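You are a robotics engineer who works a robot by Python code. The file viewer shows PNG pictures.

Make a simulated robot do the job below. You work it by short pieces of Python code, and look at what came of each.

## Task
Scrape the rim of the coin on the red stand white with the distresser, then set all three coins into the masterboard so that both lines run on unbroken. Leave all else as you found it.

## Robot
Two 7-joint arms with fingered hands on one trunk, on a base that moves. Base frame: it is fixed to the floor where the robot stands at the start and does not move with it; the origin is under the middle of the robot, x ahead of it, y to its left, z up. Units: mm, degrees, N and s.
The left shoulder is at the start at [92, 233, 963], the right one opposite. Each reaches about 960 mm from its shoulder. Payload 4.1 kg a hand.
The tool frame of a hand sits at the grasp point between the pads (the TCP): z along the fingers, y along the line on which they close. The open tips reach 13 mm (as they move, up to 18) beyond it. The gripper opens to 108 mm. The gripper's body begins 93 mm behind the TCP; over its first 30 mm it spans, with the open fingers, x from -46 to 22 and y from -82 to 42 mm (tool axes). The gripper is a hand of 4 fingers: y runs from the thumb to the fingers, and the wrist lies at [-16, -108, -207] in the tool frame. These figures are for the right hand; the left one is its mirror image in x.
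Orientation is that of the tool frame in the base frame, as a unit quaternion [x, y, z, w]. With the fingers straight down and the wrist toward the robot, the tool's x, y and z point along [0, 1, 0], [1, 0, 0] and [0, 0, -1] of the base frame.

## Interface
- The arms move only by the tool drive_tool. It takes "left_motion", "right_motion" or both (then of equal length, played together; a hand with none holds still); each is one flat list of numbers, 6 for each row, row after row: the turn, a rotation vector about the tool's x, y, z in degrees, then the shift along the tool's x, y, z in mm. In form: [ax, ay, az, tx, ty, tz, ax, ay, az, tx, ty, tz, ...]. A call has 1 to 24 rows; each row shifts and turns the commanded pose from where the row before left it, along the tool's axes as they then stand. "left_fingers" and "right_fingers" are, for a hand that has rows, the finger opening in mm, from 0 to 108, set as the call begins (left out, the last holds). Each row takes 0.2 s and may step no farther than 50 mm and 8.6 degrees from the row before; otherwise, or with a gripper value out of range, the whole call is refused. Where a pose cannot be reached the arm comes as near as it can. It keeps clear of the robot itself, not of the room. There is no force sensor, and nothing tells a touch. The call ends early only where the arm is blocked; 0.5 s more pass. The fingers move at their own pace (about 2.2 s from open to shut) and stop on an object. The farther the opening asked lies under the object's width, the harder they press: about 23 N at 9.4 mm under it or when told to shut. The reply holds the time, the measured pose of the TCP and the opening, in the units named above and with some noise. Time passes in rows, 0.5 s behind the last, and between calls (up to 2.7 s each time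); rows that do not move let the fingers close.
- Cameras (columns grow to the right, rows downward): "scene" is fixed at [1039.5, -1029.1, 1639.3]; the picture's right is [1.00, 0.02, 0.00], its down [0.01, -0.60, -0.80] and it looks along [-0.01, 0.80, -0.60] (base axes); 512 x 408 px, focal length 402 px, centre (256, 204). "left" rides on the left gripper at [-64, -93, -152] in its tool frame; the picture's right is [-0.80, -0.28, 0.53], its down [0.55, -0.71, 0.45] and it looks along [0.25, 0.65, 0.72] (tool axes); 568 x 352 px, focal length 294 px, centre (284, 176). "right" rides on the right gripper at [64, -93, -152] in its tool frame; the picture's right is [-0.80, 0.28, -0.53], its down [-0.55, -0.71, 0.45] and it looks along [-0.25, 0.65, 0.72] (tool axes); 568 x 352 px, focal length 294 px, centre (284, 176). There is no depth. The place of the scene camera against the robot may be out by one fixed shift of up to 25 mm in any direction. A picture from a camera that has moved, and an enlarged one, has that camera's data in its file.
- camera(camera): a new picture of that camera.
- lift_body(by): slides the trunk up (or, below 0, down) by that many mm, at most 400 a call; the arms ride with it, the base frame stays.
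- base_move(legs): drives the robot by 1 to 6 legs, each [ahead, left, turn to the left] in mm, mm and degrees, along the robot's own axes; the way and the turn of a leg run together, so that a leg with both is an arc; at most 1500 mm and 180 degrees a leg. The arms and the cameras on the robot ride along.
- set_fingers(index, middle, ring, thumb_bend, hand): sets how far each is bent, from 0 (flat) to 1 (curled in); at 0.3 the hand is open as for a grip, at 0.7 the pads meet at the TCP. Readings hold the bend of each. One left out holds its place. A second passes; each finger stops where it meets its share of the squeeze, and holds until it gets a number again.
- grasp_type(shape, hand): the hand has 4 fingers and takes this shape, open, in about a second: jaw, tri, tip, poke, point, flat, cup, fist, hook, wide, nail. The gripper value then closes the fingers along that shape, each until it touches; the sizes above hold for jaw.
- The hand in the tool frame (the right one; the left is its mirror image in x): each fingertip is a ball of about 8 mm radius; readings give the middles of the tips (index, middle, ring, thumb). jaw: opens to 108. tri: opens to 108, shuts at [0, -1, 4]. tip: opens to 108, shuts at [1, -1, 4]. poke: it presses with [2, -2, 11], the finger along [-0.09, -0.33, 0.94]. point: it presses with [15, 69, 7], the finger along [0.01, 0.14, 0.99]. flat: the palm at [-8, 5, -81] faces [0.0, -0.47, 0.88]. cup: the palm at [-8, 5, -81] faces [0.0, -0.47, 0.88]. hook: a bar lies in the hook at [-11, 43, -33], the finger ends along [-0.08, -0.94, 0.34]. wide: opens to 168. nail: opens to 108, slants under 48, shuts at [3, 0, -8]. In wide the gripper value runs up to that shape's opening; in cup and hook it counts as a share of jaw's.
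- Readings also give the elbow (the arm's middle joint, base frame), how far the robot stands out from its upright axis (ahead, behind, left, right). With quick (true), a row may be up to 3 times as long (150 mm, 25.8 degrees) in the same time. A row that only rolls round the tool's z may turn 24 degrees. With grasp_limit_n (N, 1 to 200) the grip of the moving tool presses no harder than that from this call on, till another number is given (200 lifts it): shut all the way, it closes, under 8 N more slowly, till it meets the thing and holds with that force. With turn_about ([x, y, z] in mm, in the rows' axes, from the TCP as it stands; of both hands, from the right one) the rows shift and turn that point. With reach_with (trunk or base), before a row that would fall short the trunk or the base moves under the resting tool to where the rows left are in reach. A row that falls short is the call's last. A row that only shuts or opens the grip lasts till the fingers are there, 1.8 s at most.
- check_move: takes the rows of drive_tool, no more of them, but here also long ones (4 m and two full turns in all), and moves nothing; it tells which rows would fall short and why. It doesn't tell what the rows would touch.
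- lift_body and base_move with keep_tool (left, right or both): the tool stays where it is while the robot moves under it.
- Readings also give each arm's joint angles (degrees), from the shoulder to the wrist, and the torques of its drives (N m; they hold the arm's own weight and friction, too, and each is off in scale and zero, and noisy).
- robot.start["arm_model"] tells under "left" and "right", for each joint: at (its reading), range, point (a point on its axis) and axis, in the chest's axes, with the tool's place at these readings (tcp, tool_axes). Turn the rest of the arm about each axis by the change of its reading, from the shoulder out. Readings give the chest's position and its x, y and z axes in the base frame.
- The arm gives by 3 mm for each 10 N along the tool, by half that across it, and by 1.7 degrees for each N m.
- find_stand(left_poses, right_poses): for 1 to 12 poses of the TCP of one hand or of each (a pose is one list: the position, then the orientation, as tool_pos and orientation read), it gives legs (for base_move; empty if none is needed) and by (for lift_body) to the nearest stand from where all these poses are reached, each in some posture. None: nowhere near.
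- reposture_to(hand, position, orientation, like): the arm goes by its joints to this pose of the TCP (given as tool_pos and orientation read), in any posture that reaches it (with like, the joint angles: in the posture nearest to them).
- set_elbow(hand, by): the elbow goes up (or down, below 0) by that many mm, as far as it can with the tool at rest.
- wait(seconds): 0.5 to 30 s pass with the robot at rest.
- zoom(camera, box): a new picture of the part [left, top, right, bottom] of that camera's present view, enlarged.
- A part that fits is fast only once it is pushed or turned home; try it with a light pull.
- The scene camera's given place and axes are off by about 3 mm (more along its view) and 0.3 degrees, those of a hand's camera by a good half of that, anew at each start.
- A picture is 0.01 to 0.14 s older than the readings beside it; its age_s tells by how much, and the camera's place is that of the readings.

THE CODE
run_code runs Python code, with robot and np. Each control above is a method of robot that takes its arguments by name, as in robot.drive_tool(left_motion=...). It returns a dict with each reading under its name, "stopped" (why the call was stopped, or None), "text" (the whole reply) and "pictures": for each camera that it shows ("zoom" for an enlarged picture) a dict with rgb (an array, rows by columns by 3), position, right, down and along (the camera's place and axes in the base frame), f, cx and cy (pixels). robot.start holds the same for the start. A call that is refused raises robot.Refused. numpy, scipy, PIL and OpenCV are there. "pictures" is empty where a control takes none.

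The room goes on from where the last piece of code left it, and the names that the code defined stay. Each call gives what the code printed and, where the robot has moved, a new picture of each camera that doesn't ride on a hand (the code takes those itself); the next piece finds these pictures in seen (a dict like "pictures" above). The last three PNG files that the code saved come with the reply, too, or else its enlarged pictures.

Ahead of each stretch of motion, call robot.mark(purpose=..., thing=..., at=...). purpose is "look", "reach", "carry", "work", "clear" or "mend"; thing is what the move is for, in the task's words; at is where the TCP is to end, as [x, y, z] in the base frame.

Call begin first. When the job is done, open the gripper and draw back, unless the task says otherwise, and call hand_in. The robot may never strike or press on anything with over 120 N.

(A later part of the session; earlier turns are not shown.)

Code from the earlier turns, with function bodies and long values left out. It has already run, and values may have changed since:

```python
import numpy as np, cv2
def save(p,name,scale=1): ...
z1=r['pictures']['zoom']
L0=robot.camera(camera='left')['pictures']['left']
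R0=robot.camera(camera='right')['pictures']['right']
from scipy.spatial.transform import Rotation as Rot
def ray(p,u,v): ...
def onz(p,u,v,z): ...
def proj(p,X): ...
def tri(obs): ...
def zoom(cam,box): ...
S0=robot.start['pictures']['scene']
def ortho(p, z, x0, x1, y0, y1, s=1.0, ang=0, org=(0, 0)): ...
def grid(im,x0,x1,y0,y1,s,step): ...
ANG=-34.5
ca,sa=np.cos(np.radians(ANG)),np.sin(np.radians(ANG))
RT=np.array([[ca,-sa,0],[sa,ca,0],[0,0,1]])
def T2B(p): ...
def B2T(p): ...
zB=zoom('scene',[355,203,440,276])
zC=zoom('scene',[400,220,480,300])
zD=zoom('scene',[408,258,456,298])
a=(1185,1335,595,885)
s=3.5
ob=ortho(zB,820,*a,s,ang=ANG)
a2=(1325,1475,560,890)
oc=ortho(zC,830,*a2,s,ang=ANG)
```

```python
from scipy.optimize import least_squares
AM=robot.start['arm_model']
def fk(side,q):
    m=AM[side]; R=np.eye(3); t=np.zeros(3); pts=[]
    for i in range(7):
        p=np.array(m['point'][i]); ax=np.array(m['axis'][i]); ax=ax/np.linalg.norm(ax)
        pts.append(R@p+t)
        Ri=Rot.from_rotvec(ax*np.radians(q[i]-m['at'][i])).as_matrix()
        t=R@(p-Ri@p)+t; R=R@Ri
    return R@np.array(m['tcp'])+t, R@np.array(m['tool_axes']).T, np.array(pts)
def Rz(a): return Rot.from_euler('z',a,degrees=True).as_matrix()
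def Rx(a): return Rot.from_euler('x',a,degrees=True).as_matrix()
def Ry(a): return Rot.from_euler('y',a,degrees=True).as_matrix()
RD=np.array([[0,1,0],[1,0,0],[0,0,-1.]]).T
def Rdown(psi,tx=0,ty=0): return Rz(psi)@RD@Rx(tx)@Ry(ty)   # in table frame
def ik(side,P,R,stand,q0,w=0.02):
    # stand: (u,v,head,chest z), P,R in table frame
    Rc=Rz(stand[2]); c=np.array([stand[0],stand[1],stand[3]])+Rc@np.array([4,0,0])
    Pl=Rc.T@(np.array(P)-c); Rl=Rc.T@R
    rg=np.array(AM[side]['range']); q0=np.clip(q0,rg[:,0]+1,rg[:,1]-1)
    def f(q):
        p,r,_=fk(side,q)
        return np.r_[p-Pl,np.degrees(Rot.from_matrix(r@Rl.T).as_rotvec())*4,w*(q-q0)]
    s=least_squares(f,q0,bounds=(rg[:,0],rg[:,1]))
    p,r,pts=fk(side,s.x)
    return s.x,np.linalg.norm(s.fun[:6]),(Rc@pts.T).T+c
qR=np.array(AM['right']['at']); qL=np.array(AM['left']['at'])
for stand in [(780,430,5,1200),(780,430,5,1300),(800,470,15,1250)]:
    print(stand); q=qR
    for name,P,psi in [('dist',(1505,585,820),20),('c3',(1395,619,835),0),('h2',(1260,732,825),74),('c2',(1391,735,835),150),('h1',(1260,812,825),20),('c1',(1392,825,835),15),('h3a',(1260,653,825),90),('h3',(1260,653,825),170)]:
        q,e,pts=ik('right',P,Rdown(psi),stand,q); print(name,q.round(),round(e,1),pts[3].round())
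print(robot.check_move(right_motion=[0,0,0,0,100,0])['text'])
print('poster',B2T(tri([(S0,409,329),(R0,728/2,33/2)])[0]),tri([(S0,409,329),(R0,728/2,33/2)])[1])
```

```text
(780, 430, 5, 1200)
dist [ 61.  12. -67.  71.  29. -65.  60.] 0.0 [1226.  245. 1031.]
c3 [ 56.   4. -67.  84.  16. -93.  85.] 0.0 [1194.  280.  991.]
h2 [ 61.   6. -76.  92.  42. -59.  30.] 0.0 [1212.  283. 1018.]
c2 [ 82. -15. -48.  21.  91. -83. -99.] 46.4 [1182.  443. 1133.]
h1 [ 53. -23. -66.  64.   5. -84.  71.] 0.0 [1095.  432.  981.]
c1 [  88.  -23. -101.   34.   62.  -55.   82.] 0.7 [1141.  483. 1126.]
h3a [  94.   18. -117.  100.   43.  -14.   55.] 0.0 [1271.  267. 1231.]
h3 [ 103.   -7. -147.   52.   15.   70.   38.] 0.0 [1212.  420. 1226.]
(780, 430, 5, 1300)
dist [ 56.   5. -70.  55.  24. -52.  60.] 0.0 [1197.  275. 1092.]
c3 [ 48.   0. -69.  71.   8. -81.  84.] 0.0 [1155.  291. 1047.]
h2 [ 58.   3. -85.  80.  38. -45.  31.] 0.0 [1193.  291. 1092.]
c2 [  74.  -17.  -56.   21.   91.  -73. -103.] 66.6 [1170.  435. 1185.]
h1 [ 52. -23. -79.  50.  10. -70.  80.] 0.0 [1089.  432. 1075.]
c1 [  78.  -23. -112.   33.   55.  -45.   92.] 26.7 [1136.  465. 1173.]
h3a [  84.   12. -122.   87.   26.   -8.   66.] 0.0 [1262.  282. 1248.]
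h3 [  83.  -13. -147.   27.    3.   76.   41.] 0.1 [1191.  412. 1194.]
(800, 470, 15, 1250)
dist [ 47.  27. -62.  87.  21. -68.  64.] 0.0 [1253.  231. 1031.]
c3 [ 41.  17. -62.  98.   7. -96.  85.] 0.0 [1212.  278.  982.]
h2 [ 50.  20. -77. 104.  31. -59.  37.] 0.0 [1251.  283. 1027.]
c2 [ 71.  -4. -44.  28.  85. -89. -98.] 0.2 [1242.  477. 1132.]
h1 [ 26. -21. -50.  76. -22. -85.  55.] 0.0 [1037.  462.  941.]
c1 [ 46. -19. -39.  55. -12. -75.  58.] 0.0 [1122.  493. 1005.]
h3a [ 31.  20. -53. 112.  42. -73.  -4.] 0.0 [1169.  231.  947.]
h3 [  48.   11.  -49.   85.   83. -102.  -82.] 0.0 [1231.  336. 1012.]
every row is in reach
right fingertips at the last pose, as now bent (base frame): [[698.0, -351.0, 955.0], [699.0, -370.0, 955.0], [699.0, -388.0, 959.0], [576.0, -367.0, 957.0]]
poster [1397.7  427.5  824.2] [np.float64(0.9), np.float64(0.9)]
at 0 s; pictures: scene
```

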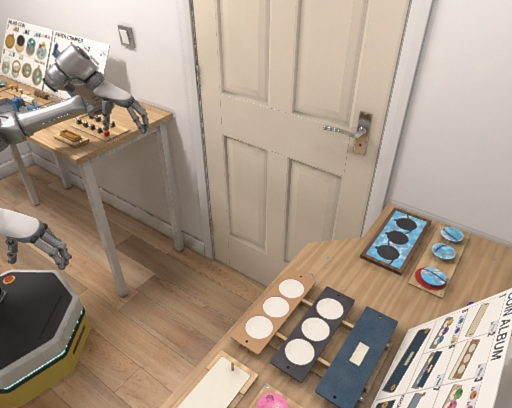

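```python
last=robot.start
def show(r,keys=('time','stopped','robot x, y, heading','chest position')):
    global last; last=r
    print({k:r.get(k) for k in keys})
    for s in ('left','right'):
        R=RT.T@Rot.from_quat(r[s+'_orientation']).as_matrix()
        print(s,'T',B2T(r[s+'_tool_pos']),'psi',round(np.degrees(np.arctan2(R[1,1],R[0,1])),1),'z',(R[:,2]*100).round(1),'w',r[s+'_gripper_width'],'q',np.round(r[s+'_joint angles']),'elbow',B2T(r[s+'_elbow']).round())
def leg_to(x,y,h,cur):
    th=np.radians(h-cur[2]); d=(Rz(-cur[2])@np.array([x-cur[0],y-cur[1],0]))[:2]
    if abs(th)>1e-3:
        V=np.array([[np.sin(th),-(1-np.cos(th))],[1-np.cos(th),np.sin(th)]])/th; d=np.linalg.solve(V,d)
    return [float(d[0]),float(d[1]),float(h-cur[2])]
robot.mark(purpose='reach',thing='distresser',at=[920,-620,1200])
r=robot.lift_body(by=240); show(r)
lg=leg_to(520,-100,-16,[0,0,0]); print(lg)
r=robot.base_move(legs=[lg]); show(r); print(r['pictures'].keys())
L1=robot.camera(camera='left')['pictures']['left']; R1=robot.camera(camera='right')['pictures']['right']
save(L1,'l.png',2); save(R1,'r.png',2)
print(proj(L1,[1580,-365,815]),proj(R1,[1580,-365,815]))
```

```text
{'time': 3.6, 'stopped': None, 'robot x, y, heading': [-0.1, 2.8, 0.2], 'chest position': [3.8, -0.6, 1183.1]}
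left T [ 434.9  455.9 1280.8] psi 34.6 z [  -0.2    0.  -100. ] w 107.5 q [  88.   48.  -36.  112.   72. -116.   70.] elbow [ 129.  573. 1270.]
right T [ 647.5    7.2 1195.9] psi 34.7 z [  -0.2    0.  -100. ] w 107.6 q [ 52.  86. -15. 130.  84. -93.  56.] elbow [ 520. -364. 1235.]
[530.579011289603, -26.7436064388914, -16.0]
{'time': 7.4, 'stopped': None, 'robot x, y, heading': [519.1, -98.9, -15.7], 'chest position': [521.6, -99.9, 1183.3]}
left T [1023.1  536.1 1282.3] psi 18.9 z [  -0.1    0.3 -100. ] w 107.5 q [  88.   48.  -36.  112.   72. -116.   70.] elbow [ 759.  733. 1270.]
right T [1106.2   45.5 1197.8] psi 18.8 z [  -0.2    0.1 -100. ] w 107.6 q [ 53.  86. -15. 130.  84. -93.  56.] elbow [ 882. -277. 1237.]
dict_keys([])
[356.1 122.4] [138.8  14.5]
at 7 s; pictures: scene, l.png, r.png
```

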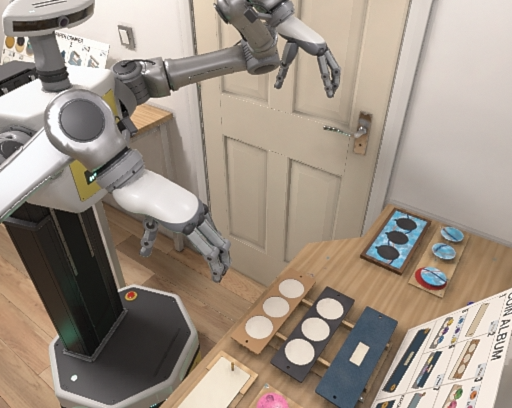

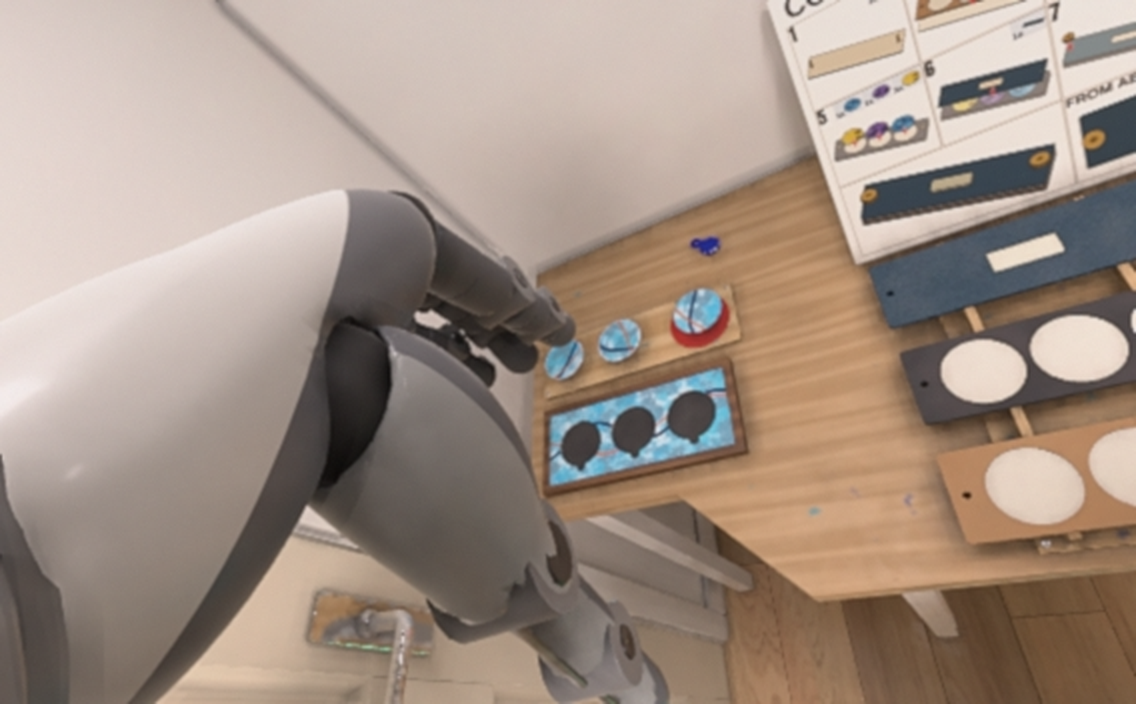

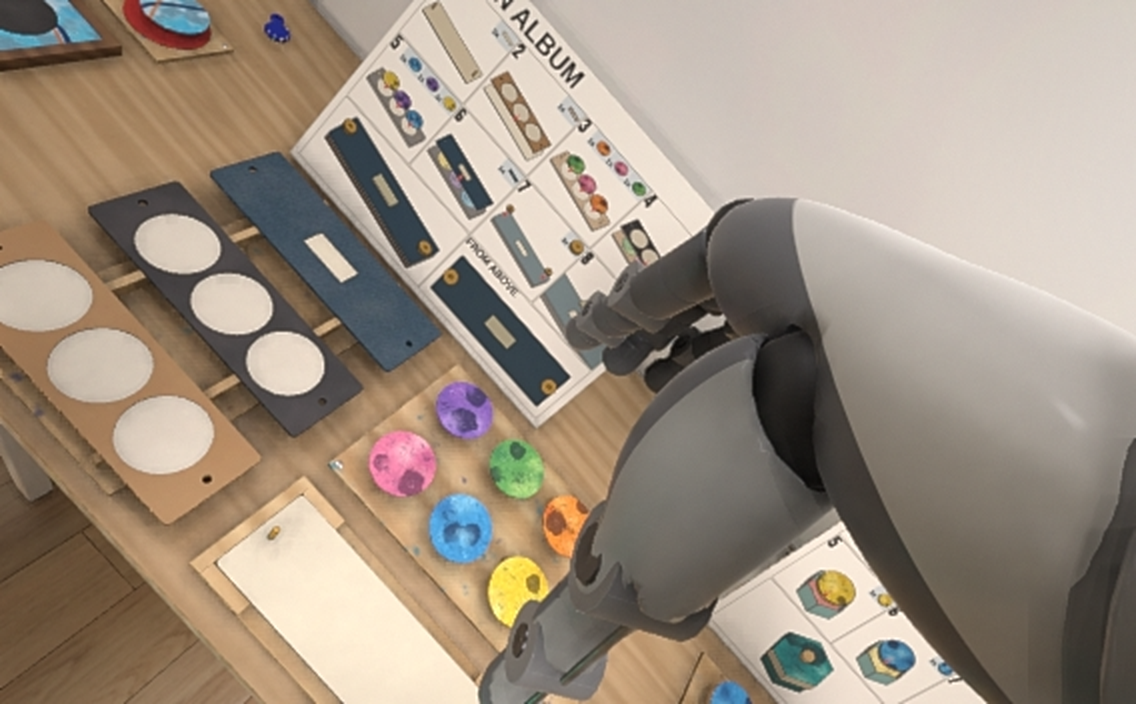

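```python
zl=zoom('left',[333,110,373,135]); zr=zoom('right',[118,1,158,26])
save(zl,'a.png',2); save(zr,'b.png',2)
zr2=zoom('right',[40,0,160,50]); save(zr2,'c.png',2)
```

```text
at 7 s; pictures: a.png, b.png, c.png
```

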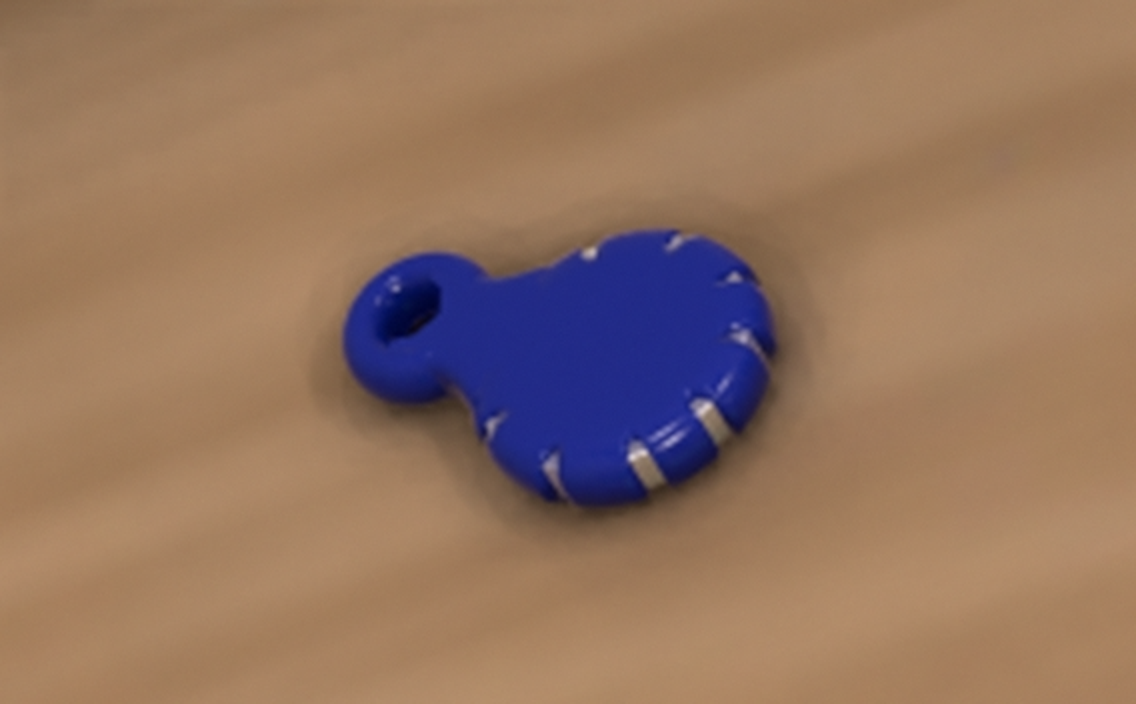

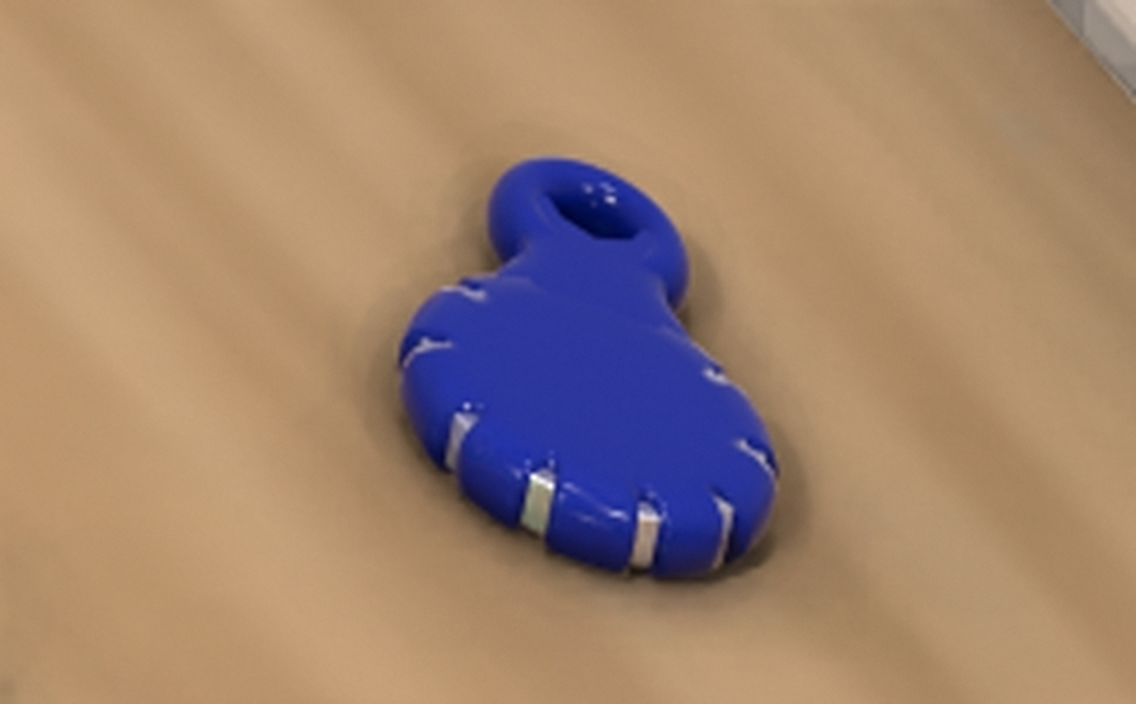

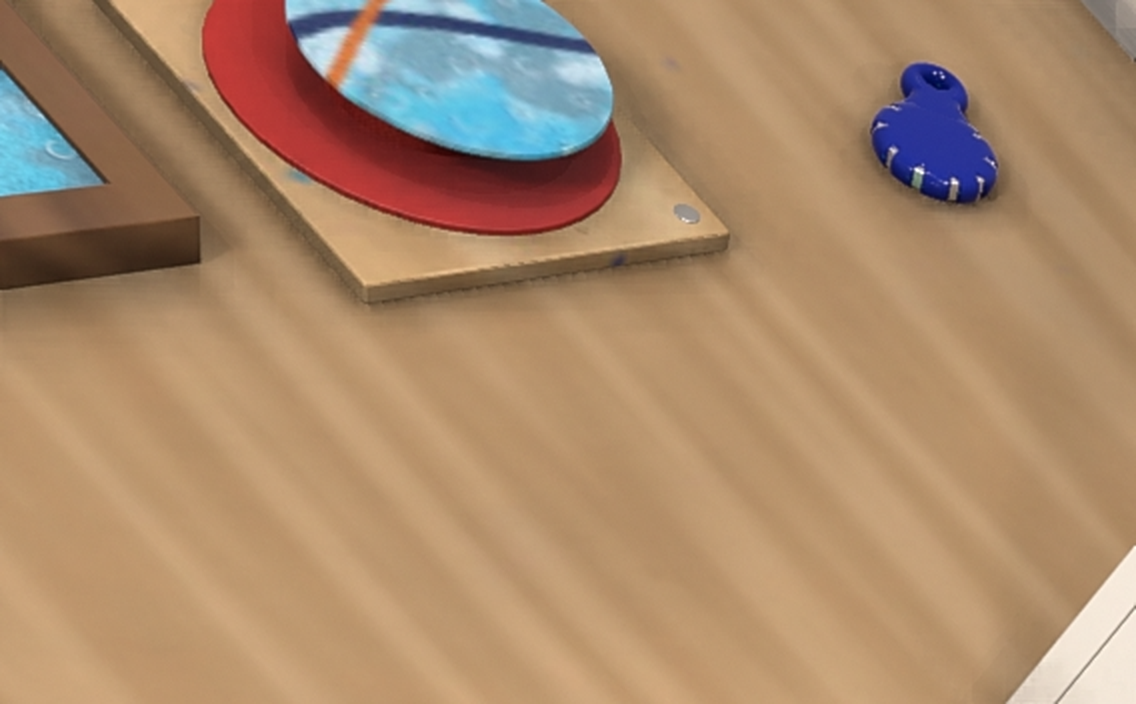

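```python
zl3=zoom('left',[265,135,385,255]); save(zl3,'a.png',2)
zl4=zoom('left',[325,135,385,180]); save(zl4,'b.png',2)
X,e=tri([(zl,405/2,308/2),(zr,590/2,205/2)]); print('eye',B2T(X),e)
X,e=tri([(zl,640/2,448/2),(zr,462/2,415/2)]); print('b4',B2T(X),e)
X,e=tri([(zl,703/2,405/2),(zr,542/2,478/2)]); print('b5',B2T(X),e)
X,e=tri([(zl,740/2,335/2),(zr,648/2,510/2)]); print('b6',B2T(X),e)
a=(1470,1550,555,635); s=7
save(np.hstack([grid(ortho(zl,815,*a,s,ang=ANG),*a,s,10),grid(ortho(zr,815,*a,s,ang=ANG),*a,s,10)]),'c.png')
```

```text
eye [1530.5  619.3  808.9] [np.float64(1.0), np.float64(1.0)]
b4 [1501.7  598.8  808.9] [np.float64(1.1), np.float64(1.1)]
b5 [1505.   592.3  807.7] [np.float64(1.1), np.float64(1.1)]
b6 [1512.   587.6  807.6] [np.float64(1.0), np.float64(1.0)]
at 7 s; pictures: a.png, b.png, c.png
```

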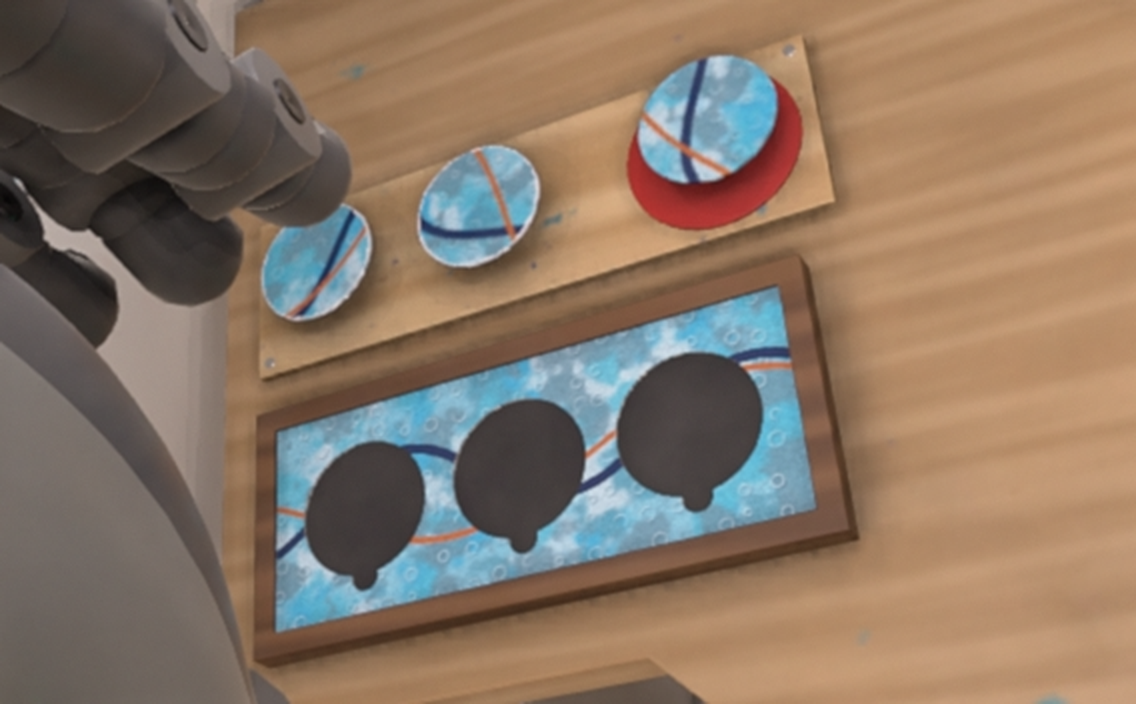

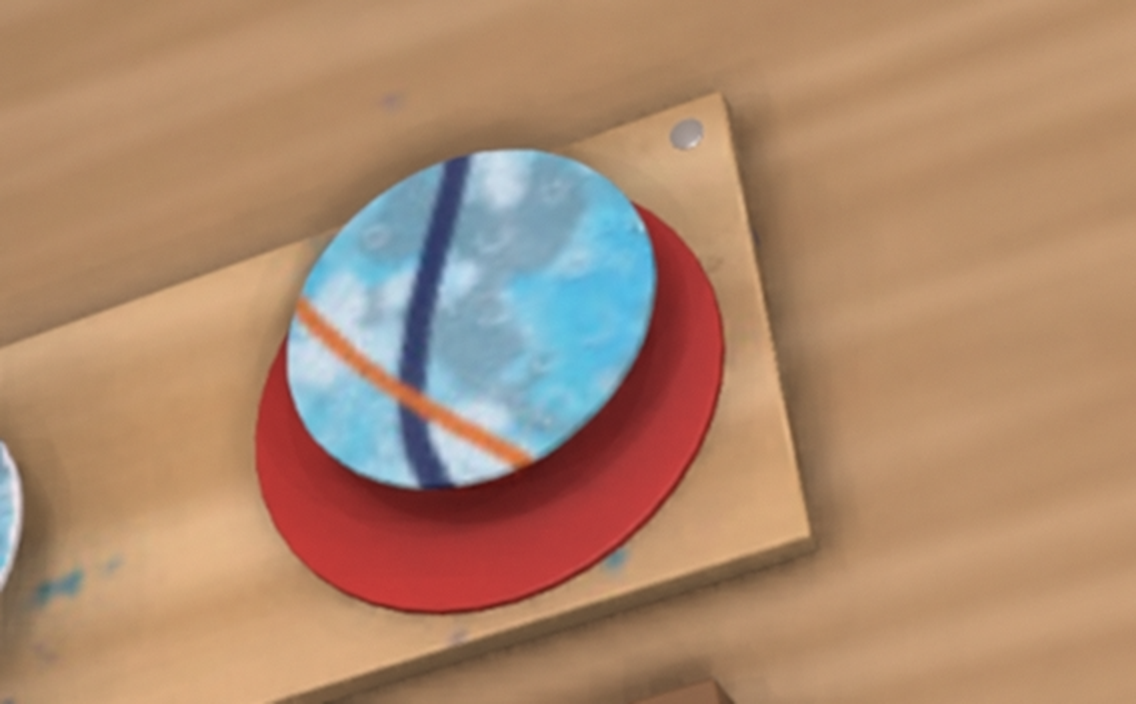

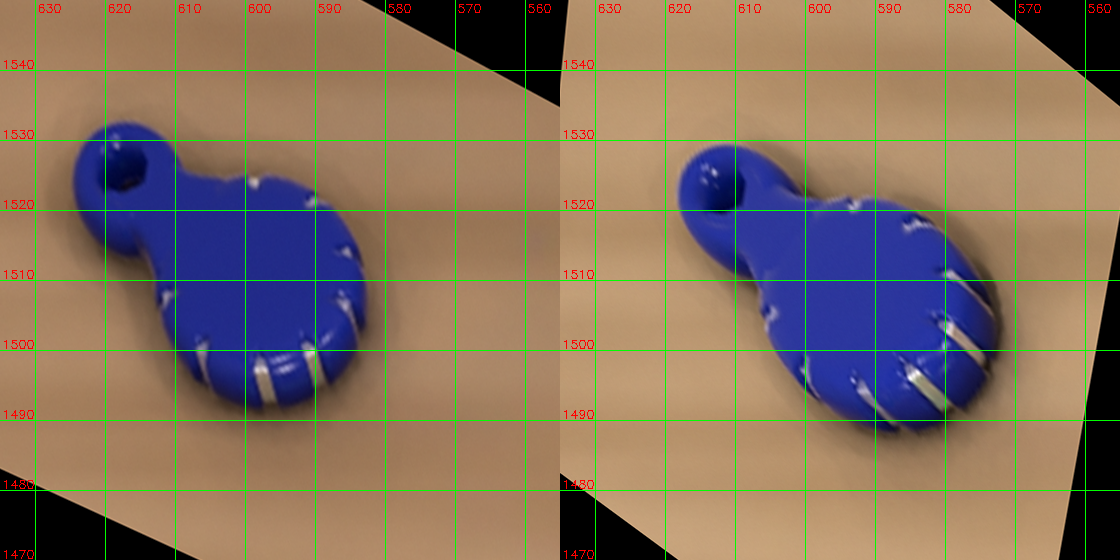

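```python
def ctri(obs): 
    X,e=tri([(p,u/2,v/2) for p,u,v in obs]); return B2T(X),np.array(e)
print('cross3 LR',ctri([(zl4,413,397),(zr2,364,18)]))
print('screw LR',ctri([(zl4,687,133),(zr2,686,213)]))
print('plate corner LR',ctri([(zl4,808,535),(zr2,366,286)]), ctri([(zl4,721,93),(zr2,728,234)]))
print('plate bottom LR',ctri([(zl4,812,549),(zr2,366,303)]))
print('frame corner LR',ctri([(zl3,801,256),(zr2,199,217)]), 'inner',ctri([(zl3,778,286),(zr2,106,183)]))
print('spot LR',ctri([(zl4,392,100),(zr2,671,65)]))
print('cross3 LS',ctri([(zl4,413,397),(zD,472,273)]), 'RS',ctri([(zr2,364,18),(zD,472,273)]))
print('screw LS',ctri([(zl4,687,133),(zD,690,750)]), 'RS',ctri([(zr2,686,213),(zD,690,750)]))
print('spot LS',ctri([(zl4,392,100),(zC,701,712)]))
print('cross2 LS',ctri([(zl3,511,231),(zC,459,320)]))
print('cross1 LS',ctri([(zl3,314,295),(zC,571,116)]))
print('inner corners LS',ctri([(zl3,816,511),(zB,158,568)]),ctri([(zl3,277,430),(zB,845,207)]),ctri([(zl3,778,286),(zB,538,733)]))
print('poster',ctri([(L1,858,264),(R1,293,152)]), ctri([(L1,768,0),(S0,512*2,287*2)]))
```

```text
cross3 LR (array([1391.3,  637.2,  824.4]), array([1.2, 1.2]))
screw LR (array([1437.6,  589.5,  807. ]), array([1., 1.]))
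plate corner LR (array([1355.8,  583.4,  805.2]), array([0.8, 0.8])) (array([1444.2,  583. ,  805.7]), array([1., 1.]))
plate bottom LR (array([1356.8,  584.5,  799.2]), array([0.9, 0.9]))
frame corner LR (array([1330.1,  599.2,  813.2]), array([0.4, 0.4])) inner (array([1318.9,  610.6,  813.4]), array([0.7, 0.7]))
spot LR (array([1471.5,  640.7,  800.4]), array([1.1, 1.1]))
cross3 LS (array([1384.2,  633.3,  834.9]), array([1.1, 1.1])) RS (array([1383.7,  629.2,  834.3]), array([2.3, 2.3]))
screw LS (array([1430.6,  586.6,  816.1]), array([1.3, 1.3])) RS (array([1429.8,  582.4,  816.4]), array([1.7, 1.7]))
spot LS (array([1464.1,  637.2,  810. ]), array([0.9, 0.9]))
cross2 LS (array([1371.9,  718.3,  835.8]), array([0.6, 0.6]))
cross1 LS (array([1373.1,  823.9,  836.3]), array([0.6, 0.6]))
inner corners LS (array([1213. ,  606.5,  825.6]), array([1.8, 1.8])) (array([1312.1,  849.6,  828.5]), array([0.4, 0.4])) (array([1312.3,  607. ,  824.4]), array([1.1, 1.1]))
poster (array([1406.2,  434.6,  807.2]), array([0.5, 0.5])) (array([1539.3,  431.1, 1070. ]), array([8.3, 8.3]))
at 7 s; pictures: none, as the robot has not moved
```

```python
zj=zoom('scene',[90,140,260,290]); 
robot.mark(purpose='reach',thing='distresser',at=list(T2B([1527,614,808])))
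r=robot.grasp_type(shape='nail',hand='left'); print(r['left_fingertips'],r['left_bend'],r['left_gripper_width'])
r=robot.grasp_type(shape='point',hand='right'); print(r['right_fingertips'],r['right_bend'],r['right_gripper_width']); show(r)
za=zoom('scene',[90,140,260,290]); save(za,'a.png',2)
zb=zoom('scene',[220,0,360,110]); save(zb,'b.png',2)
Lx=robot.camera(camera='left')['pictures']['left']; Rx_=robot.camera(camera='right')['pictures']['right']
save(np.vstack([Lx['rgb'],Rx_['rgb']]),'c.png',1.5)
```

```text
[[0.3, 60.4, 3.2], [10.4, -4.7, -46.7], [26.9, -8.5, -56.9], [7.1, -61.2, 1.8]] [0.3, 0.9, 0.93, 0.31] 102.5
[[14.4, 70.2, -1.4], [-10.5, -7.6, -57.8], [-27.0, -10.8, -61.9], [10.3, 35.9, -29.4]] [0.26, 0.98, 0.96, 0.96] 0.0
{'time': 9.9, 'stopped': None, 'robot x, y, heading': [519.0, -98.8, -15.7], 'chest position': [521.9, -100.3, 1183.3]}
left T [1023.   536.2 1282.2] psi 18.9 z [  -0.1    0.3 -100. ] w 101.5 q [  88.   48.  -36.  112.   72. -116.   70.] elbow [ 759.  733. 1270.]
right T [1109.3   45.  1197.1] psi 18.8 z [  -0.2    0.1 -100. ] w 0.0 q [ 53.  86. -16. 130.  84. -93.  56.] elbow [ 883. -279. 1234.]
at 11 s; pictures: scene, a.png, b.png, c.png
```

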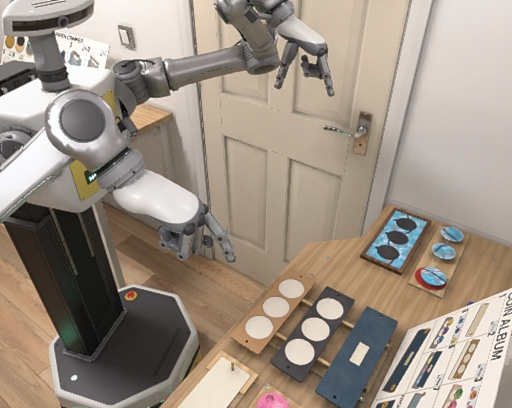

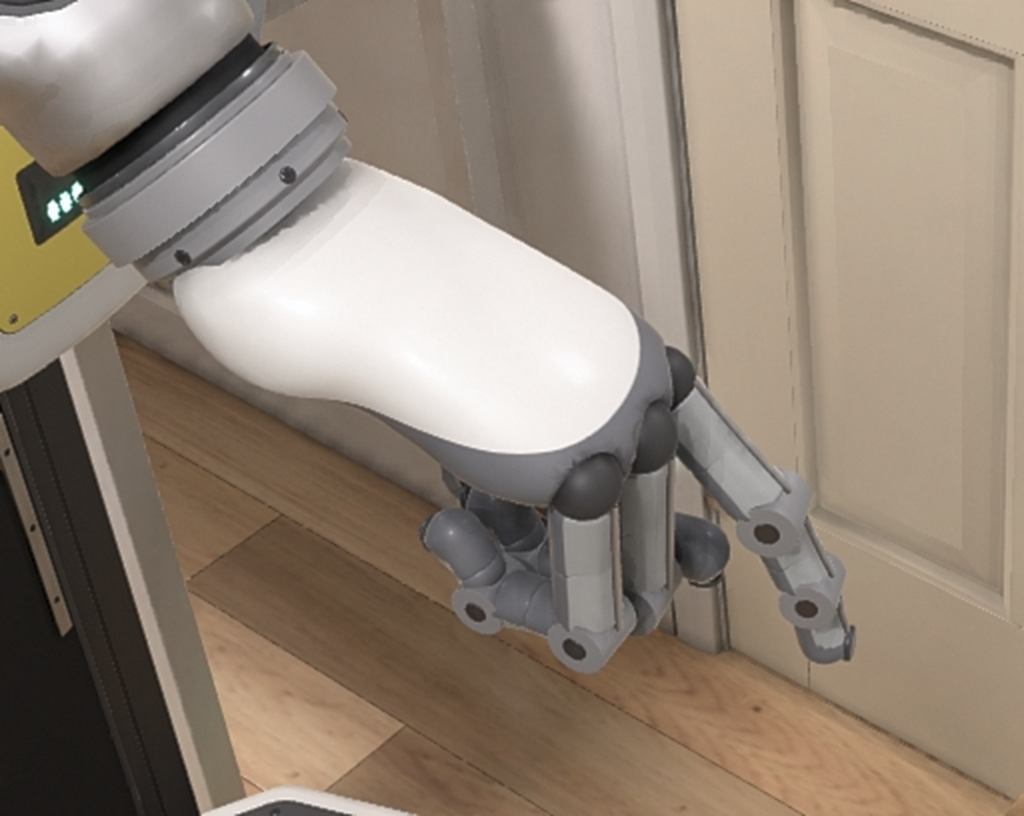

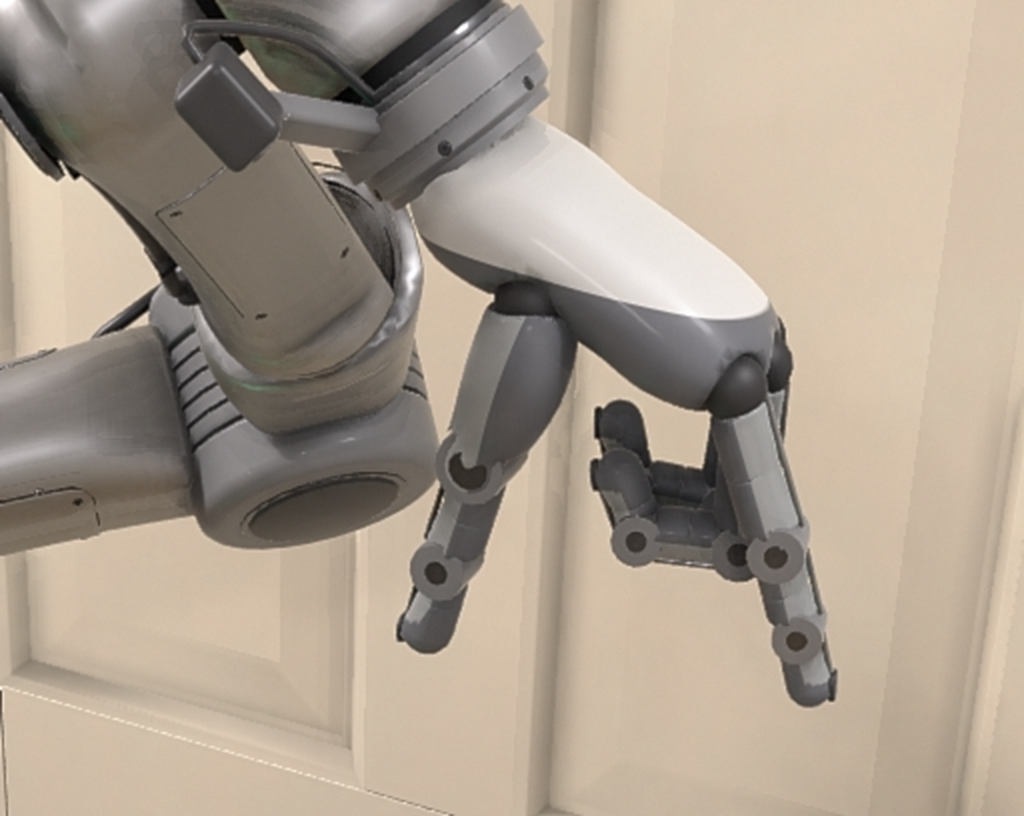

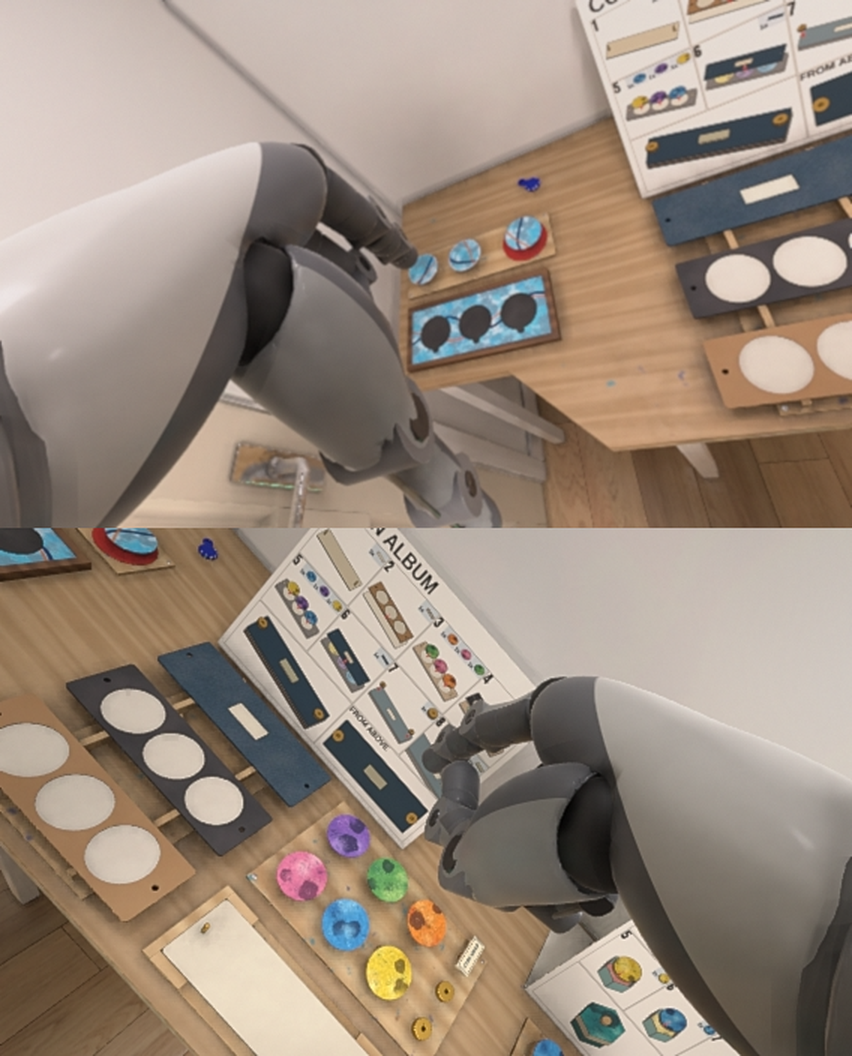

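```python
def pose(r,s): return np.array(r[s+'_tool_pos'],float),Rot.from_quat(r[s+'_orientation']).as_matrix()
PL,RL=pose(last,'left'); PR,RR=pose(last,'right')
obs=[(zD,472,273,T2B([1391.3,637.2,824.4])),(zD,690,750,T2B([1437.6,589.5,807.])),(zC,701,712,T2B([1471.5,640.7,800.4])),
     (zb,808,683,PL+RL@np.array(last['left_fingertips'][0])),(zb,425,628,PL+RL@np.array(last['left_fingertips'][3])),
     (za,826,640,PR+RR@np.array(last['right_fingertips'][0])),(za,447,535,PR+RR@np.array(last['right_fingertips'][2]))]
A=np.zeros((3,3));b=np.zeros(3)
for p,u,v,X in obs:
    o,d=ray(p,u/2,v/2);P=np.eye(3)-np.outer(d,d);A+=P;b+=P@(X-o)
SH=np.linalg.solve(A,b); print('shift',SH,B2T(SH))
for p,u,v,X in obs:
    o,d=ray(p,u/2,v/2);P=np.eye(3)-np.outer(d,d); print(P@(X-o-SH))
def sh(p): q=dict(p); q['position']=np.array(p['position'])+SH; return q
def ontool(p,u,v,P,R,x):
    o,d=ray(sh(p),u/2,v/2); o=R.T@(o-P); d=R.T@d; return o+d*(x-o[0])/d[0]
for n,u,v,x in [('pip',775,556,-14),('dip',796,641,-11),('kn',738,385,-13),('tb',525,300,-10),('tmcp',466,470,-16),('tip',435,572,-6),('cam',228,108,-64),('midpip',737,555,1),('middip',636,541,1),('flange',440,100,-20),('j',325,500,20)]:
    print(n,ontool(zb,u,v,PL,RL,x))
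for n,u,v,x in [('pip',766,533,4),('dip',806,608,5),('kn',670,375,12),('kn2',645,437,-10),('kn3',587,485,-32),('rpip',574,650,-39),('rdip',477,611,-37),('th',700,548,10)]:
    print(n,ontool(za,u,v,PR,RR,x))
print('walls',B2T(onz(L1,537/2,272/2,800)),B2T(onz(L1,812/2,158/2,800)),B2T(onz(L1,560/2,521/2,800)),B2T(onz(L1,683/2,499/2,800)),B2T(onz(L1,820/2,598/2,800)))
for v_ in (434,): 
    o,d=ray(L1,768/2,0); o=B2T(o); d=B2T(d); print('poster edge',o+d*(v_-o[1])/d[1])
    o,d=ray(sh(S0),512,287); o=B2T(o); d=B2T(d); print('poster edge',o+d*(v_-o[1])/d[1])
```

```text
shift [ 13.8   6.4 -15.1] [  7.8  13.1 -15.1]
[-1.2 -0.7 -1.3]
[-0.8 -0.9 -1.2]
[-0.4 -1.1 -1.3]
[-0.   0.5  1.2]
[0.7 0.4 1.1]
[-0.3 -1.1 -1. ]
[2.  3.  2.5]
pip [-14.   48.1 -38.3]
dip [-11.   56.6 -12.4]
kn [-13.   32.3 -85.9]
tb [ -10.   -31.5 -103.5]
tmcp [-16.  -45.5 -55.4]
tip [ -6.  -56.2 -20. ]
cam [ -64.  -103.9 -161.4]
midpip [  1.   35.  -32.2]
middip [  1.    4.2 -33.3]
flange [ -20.   -56.2 -157.3]
j [ 20.  -98.8 -29.7]
pip [  4.   59.6 -48.9]
dip [  5.   69.1 -23.9]
kn [ 12.   32.9 -88.5]
kn2 [-10.   35.3 -86.2]
kn3 [-32.   29.9 -87.6]
rpip [-39.   24.1 -37.7]
rdip [-37.   -2.9 -41.7]
th [ 10.   37.7 -32.6]
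walls [1610.   898.5  800. ] [1603.3  443.8  800. ] [1176.3  853.1  800. ] [1174.1  684.4  800. ] [1055.   559.5  800. ]
poster edge [1643.8  434.  1014.4]
poster edge [1542.5  434.  1053.7]
at 11 s; pictures: none, as the robot has not moved
```

```python
C3=np.array([1396.,626,824.5])
def quatB(R): return list(Rot.from_matrix(RT@R).as_quat())
def poseB(P,R): return [float(x) for x in list(T2B(P))+quatB(R)]
def scrape_pose(phi,psi,rad=46,z=824):
    R=Rdown(psi); c=C3+rad*np.array([np.cos(np.radians(phi)),np.sin(np.radians(phi)),0]); c[2]=z
    return c-R@np.array([-21,0,0]),R
def press_pose(psi,back,side,z=824.5):
    R=Rz(psi)@RD@Rx(-back)@Ry(side)
    c=C3.copy(); c[2]=z+8
    return c-R@np.array([14.4,70.2,-1.4]),R
P,R=press_pose(45,10,20); print(P,P+R@np.array([-16,-108,-207]))
Lp=[(np.array([1527,614,806.]),Rdown(-37)),scrape_pose(150,0),scrape_pose(45,-45),scrape_pose(-60,-90)]
Rp=[press_pose(45,10,20),(C3,Rdown(-10)),(C3,Rdown(160))]
Rq=[(np.array(P,float),Rdown(a)) for P,a in [((1260,738,818),40),((1395,741,826),145),((1260,817,818),15),((1395,831,826),15),((1260,659,818),170)]]
print(robot.find_stand(left_poses=[poseB(*x) for x in Lp],right_poses=[poseB(*x) for x in Rp+Rq])['text'])
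import time
def ikpath(side,poses,stand,q,n=4):
    out=[];prev=None
    for P,R in poses:
        if prev is not None:
            rv=Rot.from_matrix(R@prev[1].T).as_rotvec()
            for t in np.linspace(0,1,n+1)[1:-1]:
                q,e,pts=ik(side,prev[0]+(P-prev[0])*t,Rot.from_rotvec(rv*t).as_matrix()@prev[1],stand,q)
        q,e,pts=ik(side,P,R,stand,q); out.append((q,e,pts)); prev=(P,R)
    return out
t=time.time()
for stand in [(850,300,30,1183),(830,360,25,1183),(880,270,40,1150)]:
    print(stand)
    for q,e,pts in ikpath('left',Lp,stand,np.array([60,30,-50,80,40,-70,50.])): print(' L',q.round(),round(e,1),pts[3].round())
    for q,e,pts in ikpath('right',Rp+Rq,stand,np.array([60,30,-50,80,40,-70,50.])): print(' R',q.round(),round(e,1),pts[3].round())
print(time.time()-t)
```

```text
[1357.1  568.7  814.2] [1319.4  409.5  981.6]
legs: [[375.0, 225.0, 0.0]]
by: -200.0
(850, 300, 30, 1183)
 L [ 62.  13. -51.  61.  67. -58. -20.] 0.0 [1108.  722. 1025.]
 L [ 35.  28. -44. 110.  28. -78.  32.] 0.0 [942. 787. 920.]
 L [ 53.  25. -43.  81.  70. -69. -27.] 0.0 [1037.  789.  998.]
 L [ 63.  13. -46.  62.  89. -86. -70.] 0.0 [1113.  724. 1038.]
 R [ 26.  31. -51. 118.  14. -61.  61.] 0.0 [1280.   84.  892.]
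 R [  44.    1.  -49.   85.   -3. -113.   92.] 0.0 [1250.  313.  918.]
 R [ 61.  16. -44.  67.  90. -94. -78.] 0.0 [1356.  293. 1028.]
 R [ 35. -13. -48.  85. -10. -91.  49.] 0.0 [1151.  350.  888.]
 R [ 75.  -3. -32.  27.  78. -85. -82.] 0.1 [1285.  424. 1092.]
 R [ 54. -23. -50.  53.  -6. -92.  81.] 0.0 [1144.  440.  975.]
 R [ 69. -19. -45.  30.   6. -74.  76.] 0.0 [1187.  467. 1047.]
 R [ 57.  10. -50.  81.  88. -93. -69.] 0.0 [1324.  316.  997.]
(830, 360, 25, 1183)
 L [ 61.  15. -55.  66.  64. -56. -10.] 0.0 [1116.  771. 1022.]
 L [ 36.  29. -48. 113.  24. -81.  41.] 0.0 [964. 837. 920.]
 L [ 52.  28. -47.  86.  67. -65. -17.] 0.0 [1046.  844.  997.]
 L [ 62.  16. -48.  67.  89. -81. -63.] 0.0 [1121.  773. 1034.]
 R [ 26.  35. -50. 119.  20. -58.  56.] 0.0 [1247.   86.  904.]
 R [  42.    5.  -50.   91.   -1. -113.   89.] 0.0 [1236.  317.  912.]
 R [ 61.  17. -45.  68.  92. -96. -81.] 0.0 [1336.  304. 1029.]
 R [ 32. -11. -49.  93.  -8. -92.  45.] 0.0 [1131.  361.  873.]
 R [ 69.  -1. -32.  40.  76. -90. -79.] 0.0 [1281.  422. 1060.]
 R [ 45. -23. -48.  64. -14. -94.  73.] 0.0 [1115.  452.  938.]
 R [ 60. -18. -40.  44.  -3. -79.  69.] 0.0 [1179.  472. 1002.]
 R [ 53.  10. -46.  85.  85. -99. -71.] 0.0 [1292.  325.  974.]
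(880, 270, 40, 1150)
 L [ 67.   5. -49.  55.  70. -62. -27.] 0.0 [1107.  683. 1015.]
 L [ 41.  22. -44. 108.  33. -81.  26.] 0.0 [940. 751. 898.]
 L [ 59.  16. -42.  75.  72. -74. -33.] 0.0 [1038.  748.  982.]
 L [ 69.   5. -44.  55.  88. -92. -75.] 0.0 [1112.  684. 1029.]
 R [ 22.  35. -46. 127.  10. -71.  67.] 0.0 [1337.   94.  859.]
 R [  35.  -10.  -26.   88.  -31. -115.   72.] 0.0 [1195.  360.  854.]
 R [  48.   15.  -21.   82.   75. -109.  -67.] 0.0 [1362.  307.  931.]
 R [ 31. -19. -35.  89. -22. -96.  42.] 0.0 [1132.  374.  851.]
 R [ 59.   4. -18.  59.  62. -97. -64.] 0.0 [1328.  396.  978.]
 R [ 51. -23. -36.  59. -19. -98.  76.] 0.0 [1148.  451.  931.]
 R [ 62. -15. -29.  45. -10. -86.  72.] 0.0 [1217.  464.  978.]
 R [  49.   11.  -35.   92.   79. -103.  -59.] 0.0 [1337.  330.  921.]
3.8913049697875977
at 13 s; pictures: scene
```

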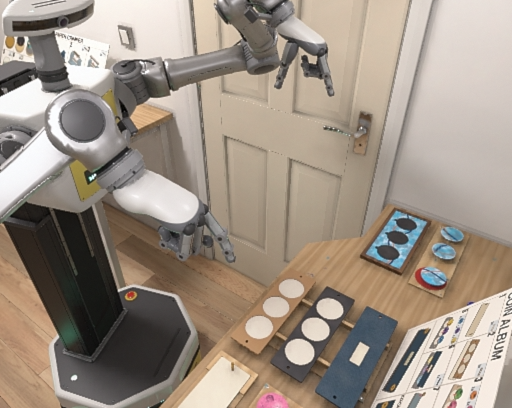

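```python
from scipy.spatial.transform import Slerp
def tpose(r,s):
    P,R=pose(r,s); return RT.T@P,RT.T@R
CMD={s:tpose(last,s) for s in ('left','right')}
def rows_from(seq,start):
    P,R=start; out=[]
    for P2,R2 in seq:
        out+=list(np.degrees(Rot.from_matrix(R.T@R2).as_rotvec()))+list(R.T@(np.array(P2)-P)); P,R=np.array(P2,float),R2
    return [float(x) for x in out]
def line(a,b,n=None,vmax=40,wmax=7.5,ease=True):
    P,R=a;P2,R2=b; P=np.array(P,float);P2=np.array(P2,float); rv=Rot.from_matrix(R.T@R2).as_rotvec()
    k=1.3 if ease else 1
    if n is None: n=int(max(1,np.ceil(k*np.linalg.norm(P2-P)/vmax),np.ceil(k*np.degrees(np.linalg.norm(rv))/wmax)))
    ts=np.arange(1,n+1)/n
    if ease: ts=0.5*ts+0.5*(3*ts**2-2*ts**3)
    return [(P+(P2-P)*t,R@Rot.from_rotvec(rv*t).as_matrix()) for t in ts]
def pad(seq,n): return seq+[seq[-1]]*(n-len(seq))
def check(left=None,right=None):
    kw={}
    n=max(len(left or []),len(right or []))
    if left: kw['left_motion']=rows_from(pad(left,n),CMD['left'])
    if right: kw['right_motion']=rows_from(pad(right,n),CMD['right'])
    print(robot.check_move(**kw)['text'])
def go(left=None,right=None,lf=None,rf=None,quiet=False,**kw):
    global last
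    n=max(len(left or []),len(right or []))
    seqs={s:pad(q,n) for s,q in (('left',left),('right',right)) if q}
    for i in range(0,n,24):
        k=dict(kw)
        for s,q in seqs.items(): k[s+'_motion']=rows_from(q[i:i+24],CMD[s])
        if i==0:
            if lf is not None: k['left_fingers']=lf
            if rf is not None: k['right_fingers']=rf
        r=robot.drive_tool(**k); last=r
        for s,q in seqs.items(): CMD[s]=q[i:i+24][-1]
        if r['stopped'] or 'short' in r['text']:
            print('!!',r['text']); break
    if not quiet: show(r,('time','stopped'))
    for s in seqs:
        P,R=tpose(r,s); print(s,'err',P-CMD[s][0],np.degrees(Rot.from_matrix(R@CMD[s][1].T).as_rotvec()))
    return r
print(CMD['right'][0])
test=[(CMD['right'][0]+np.array([30,20,-20]),Rz(8)@CMD['right'][1])]
check(right=test); print(T2B(test[0][0]+test[0][1]@np.array(last['right_fingertips'][0])))
STAND=(835,310,27)
cur=last['robot x, y, heading']; curT=(*B2T([cur[0],cur[1],0])[:2],cur[2]-ANG); print(curT)
def carry_back(P,R,frm,to):
    Rr=Rz(to[2]-frm[2]); return Rr@(np.array(P,float)-np.array([frm[0],frm[1],0]))+np.array([to[0],to[1],0]),Rr@R
HL=(np.array([1490,610,930.]),Rdown(-37))
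P,R=press_pose(45,10,20); HR=(P+np.array([-40,-60,130]),R)
hl=carry_back(*HL,STAND,curT); hr=carry_back(*HR,STAND,curT); print(hl[0],hr[0])
sl=line(CMD['left'],hl); sr=line(CMD['right'],hr); n=max(len(sl),len(sr)); print(n)
sl=line(CMD['left'],hl,n); sr=line(CMD['right'],hr,n)
check(sl,sr)
for side,sq in (('left',sl),('right',sr)):
    q=np.array(last[side+'_joint angles'])
    for P,R in sq:
        q,e,pts=ik(side,P,R,(*curT,1183),q)
    print(q.round(),e,pts[3])
```

```text
[1109.3   45.  1197.1]
every row is in reach
right fingertips at the last pose, as now bent (base frame): [[1042.0, -584.0, 1178.0], [965.0, -600.0, 1239.0], [960.0, -615.0, 1246.0], [1009.0, -583.0, 1207.0]]
[1047.2 -586.8 1178.4]
(np.float64(483.68242810299967), np.float64(212.5411695281331), 18.8)
[1174.8  416.1  930. ] [989.2 340.4 944.2]
14
every row is in reach
left fingertips at the last pose, as now bent (base frame): [[1214.0, -382.0, 927.0], [1212.0, -317.0, 981.0], [1228.0, -310.0, 990.0], [1199.0, -261.0, 928.0]]
right fingertips at the last pose, as now bent (base frame): [[1070.0, -261.0, 962.0], [990.0, -310.0, 996.0], [987.0, -327.0, 997.0], [1034.0, -276.0, 981.0]]
[ 66.  26. -52.  83.  70. -66.  -3.] 0.00144540697259945 [ 806.2  652.9 1076.1]
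[ 26.  27. -35. 138.  25. -87.  53.] 0.0006907793792857601 [864.3 -58.2 885.4]
at 15 s; pictures: scene
```

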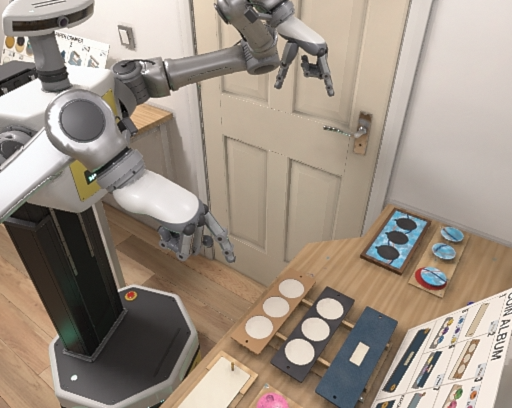

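```python
def avgpose(n=8):
    global last
    Ps={'left':[],'right':[]};Qs={'left':[],'right':[]}
    for i in range(n):
        r=robot.camera(camera='scene')
        if 'left_tool_pos' not in r: print(r.keys()); return None
        for s in Ps:
            P,R=tpose(r,s); Ps[s].append(P); Qs[s].append(R)
    return {s:(np.mean(Ps[s],0),Rot.from_matrix(np.array(Qs[s])).mean().as_matrix(),np.std(Ps[s],0)) for s in Ps}
m=avgpose()
if m:
    for s in m: print(s,m[s][0],m[s][2]); CMD[s]=m[s][:2]
sl=line(CMD['left'],hl,14); sr=line(CMD['right'],(hr[0]+np.array([0,0,30]),hr[1]),14)
robot.mark(purpose='reach',thing='distresser',at=list(T2B([1527,614,808])))
r=go(sl,sr,lf=34); print(r['text'])
```

```text
dict_keys(['stopped', 'text', 'taken', 'pictures'])
{'time': 20.9, 'stopped': None}
left T [1173.7  415.6  930. ] psi -45.4 z [  -0.2   -0.4 -100. ] w 34.6 q [ 69.  30. -57.  85.  74. -62.  -1.] elbow [ 805.  665. 1099.]
right T [986.3 338.9 975.3] psi 36.7 z [ -7.   36.6 -92.8] w 0.0 q [ 29.  22. -30. 141.  27. -96.  51.] elbow [871. -24. 884.]
left err [-1.  -0.5  0. ] [-0.2  0.1 -0.2]
right err [-2.9 -1.5  1.1] [-0.4 -0.2 -0.1]
time: 20.9
left_tool_pos: [1202.7, -322.3, 930.0]
left_orientation: [0.996, 0.088, -0.002, 0.001]
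left_gripper_width: 34.6
left_shape: nail
left_bend: [0.65, 0.93, 0.95, 0.3]
left_fingertips: [[-1.3, 25.2, -7.6], [9.3, -3.9, -50.7], [26.9, -7.5, -59.3], [0.8, -25.1, -8.5]]
left_joint angles: [69.4, 29.6, -57.4, 84.8, 74.0, -61.7, -0.6]
left_joint torques: [15.67, 7.12, 11.68, 1.61, -0.62, 0.84, -0.04]
left_elbow: [1039.7, 92.3, 1098.6]
right_tool_pos: [1004.8, -279.4, 975.3]
right_orientation: [0.67, 0.718, 0.179, -0.063]
right_gripper_width: 0.0
right_shape: point
right_bend: [0.28, 0.99, 1.0, 0.99]
right_fingertips: [[14.2, 67.1, -0.2], [-10.6, -7.9, -60.9], [-27.0, -11.1, -67.9], [11.3, 34.0, -29.1]]
right_joint angles: [28.8, 22.2, -30.2, 141.1, 27.1, -96.2, 50.8]
right_joint torques: [13.6, 3.91, 6.93, 3.55, -1.07, 0.7, 0.0]
right_elbow: [704.3, -513.4, 884.2]
left joints allow a turn about the tool's z of: [60.0, -60.0]
right joints allow a turn about the tool's z of: [30.0, -250.0]
trunk travel left (down, up): [-690.0, 250.0]
robot x, y, heading: [519.0, -98.8, -15.7]
stands out: [779.0, 289.0, 400.0, 430.0]
chest position: [523.7, -99.0, 1182.3]
chest axes: [[0.963, -0.2696, -0.0042], [0.2696, 0.963, 0.0003], [0.004, -0.0014, 1.0]]
at 21 s; pictures: scene
```

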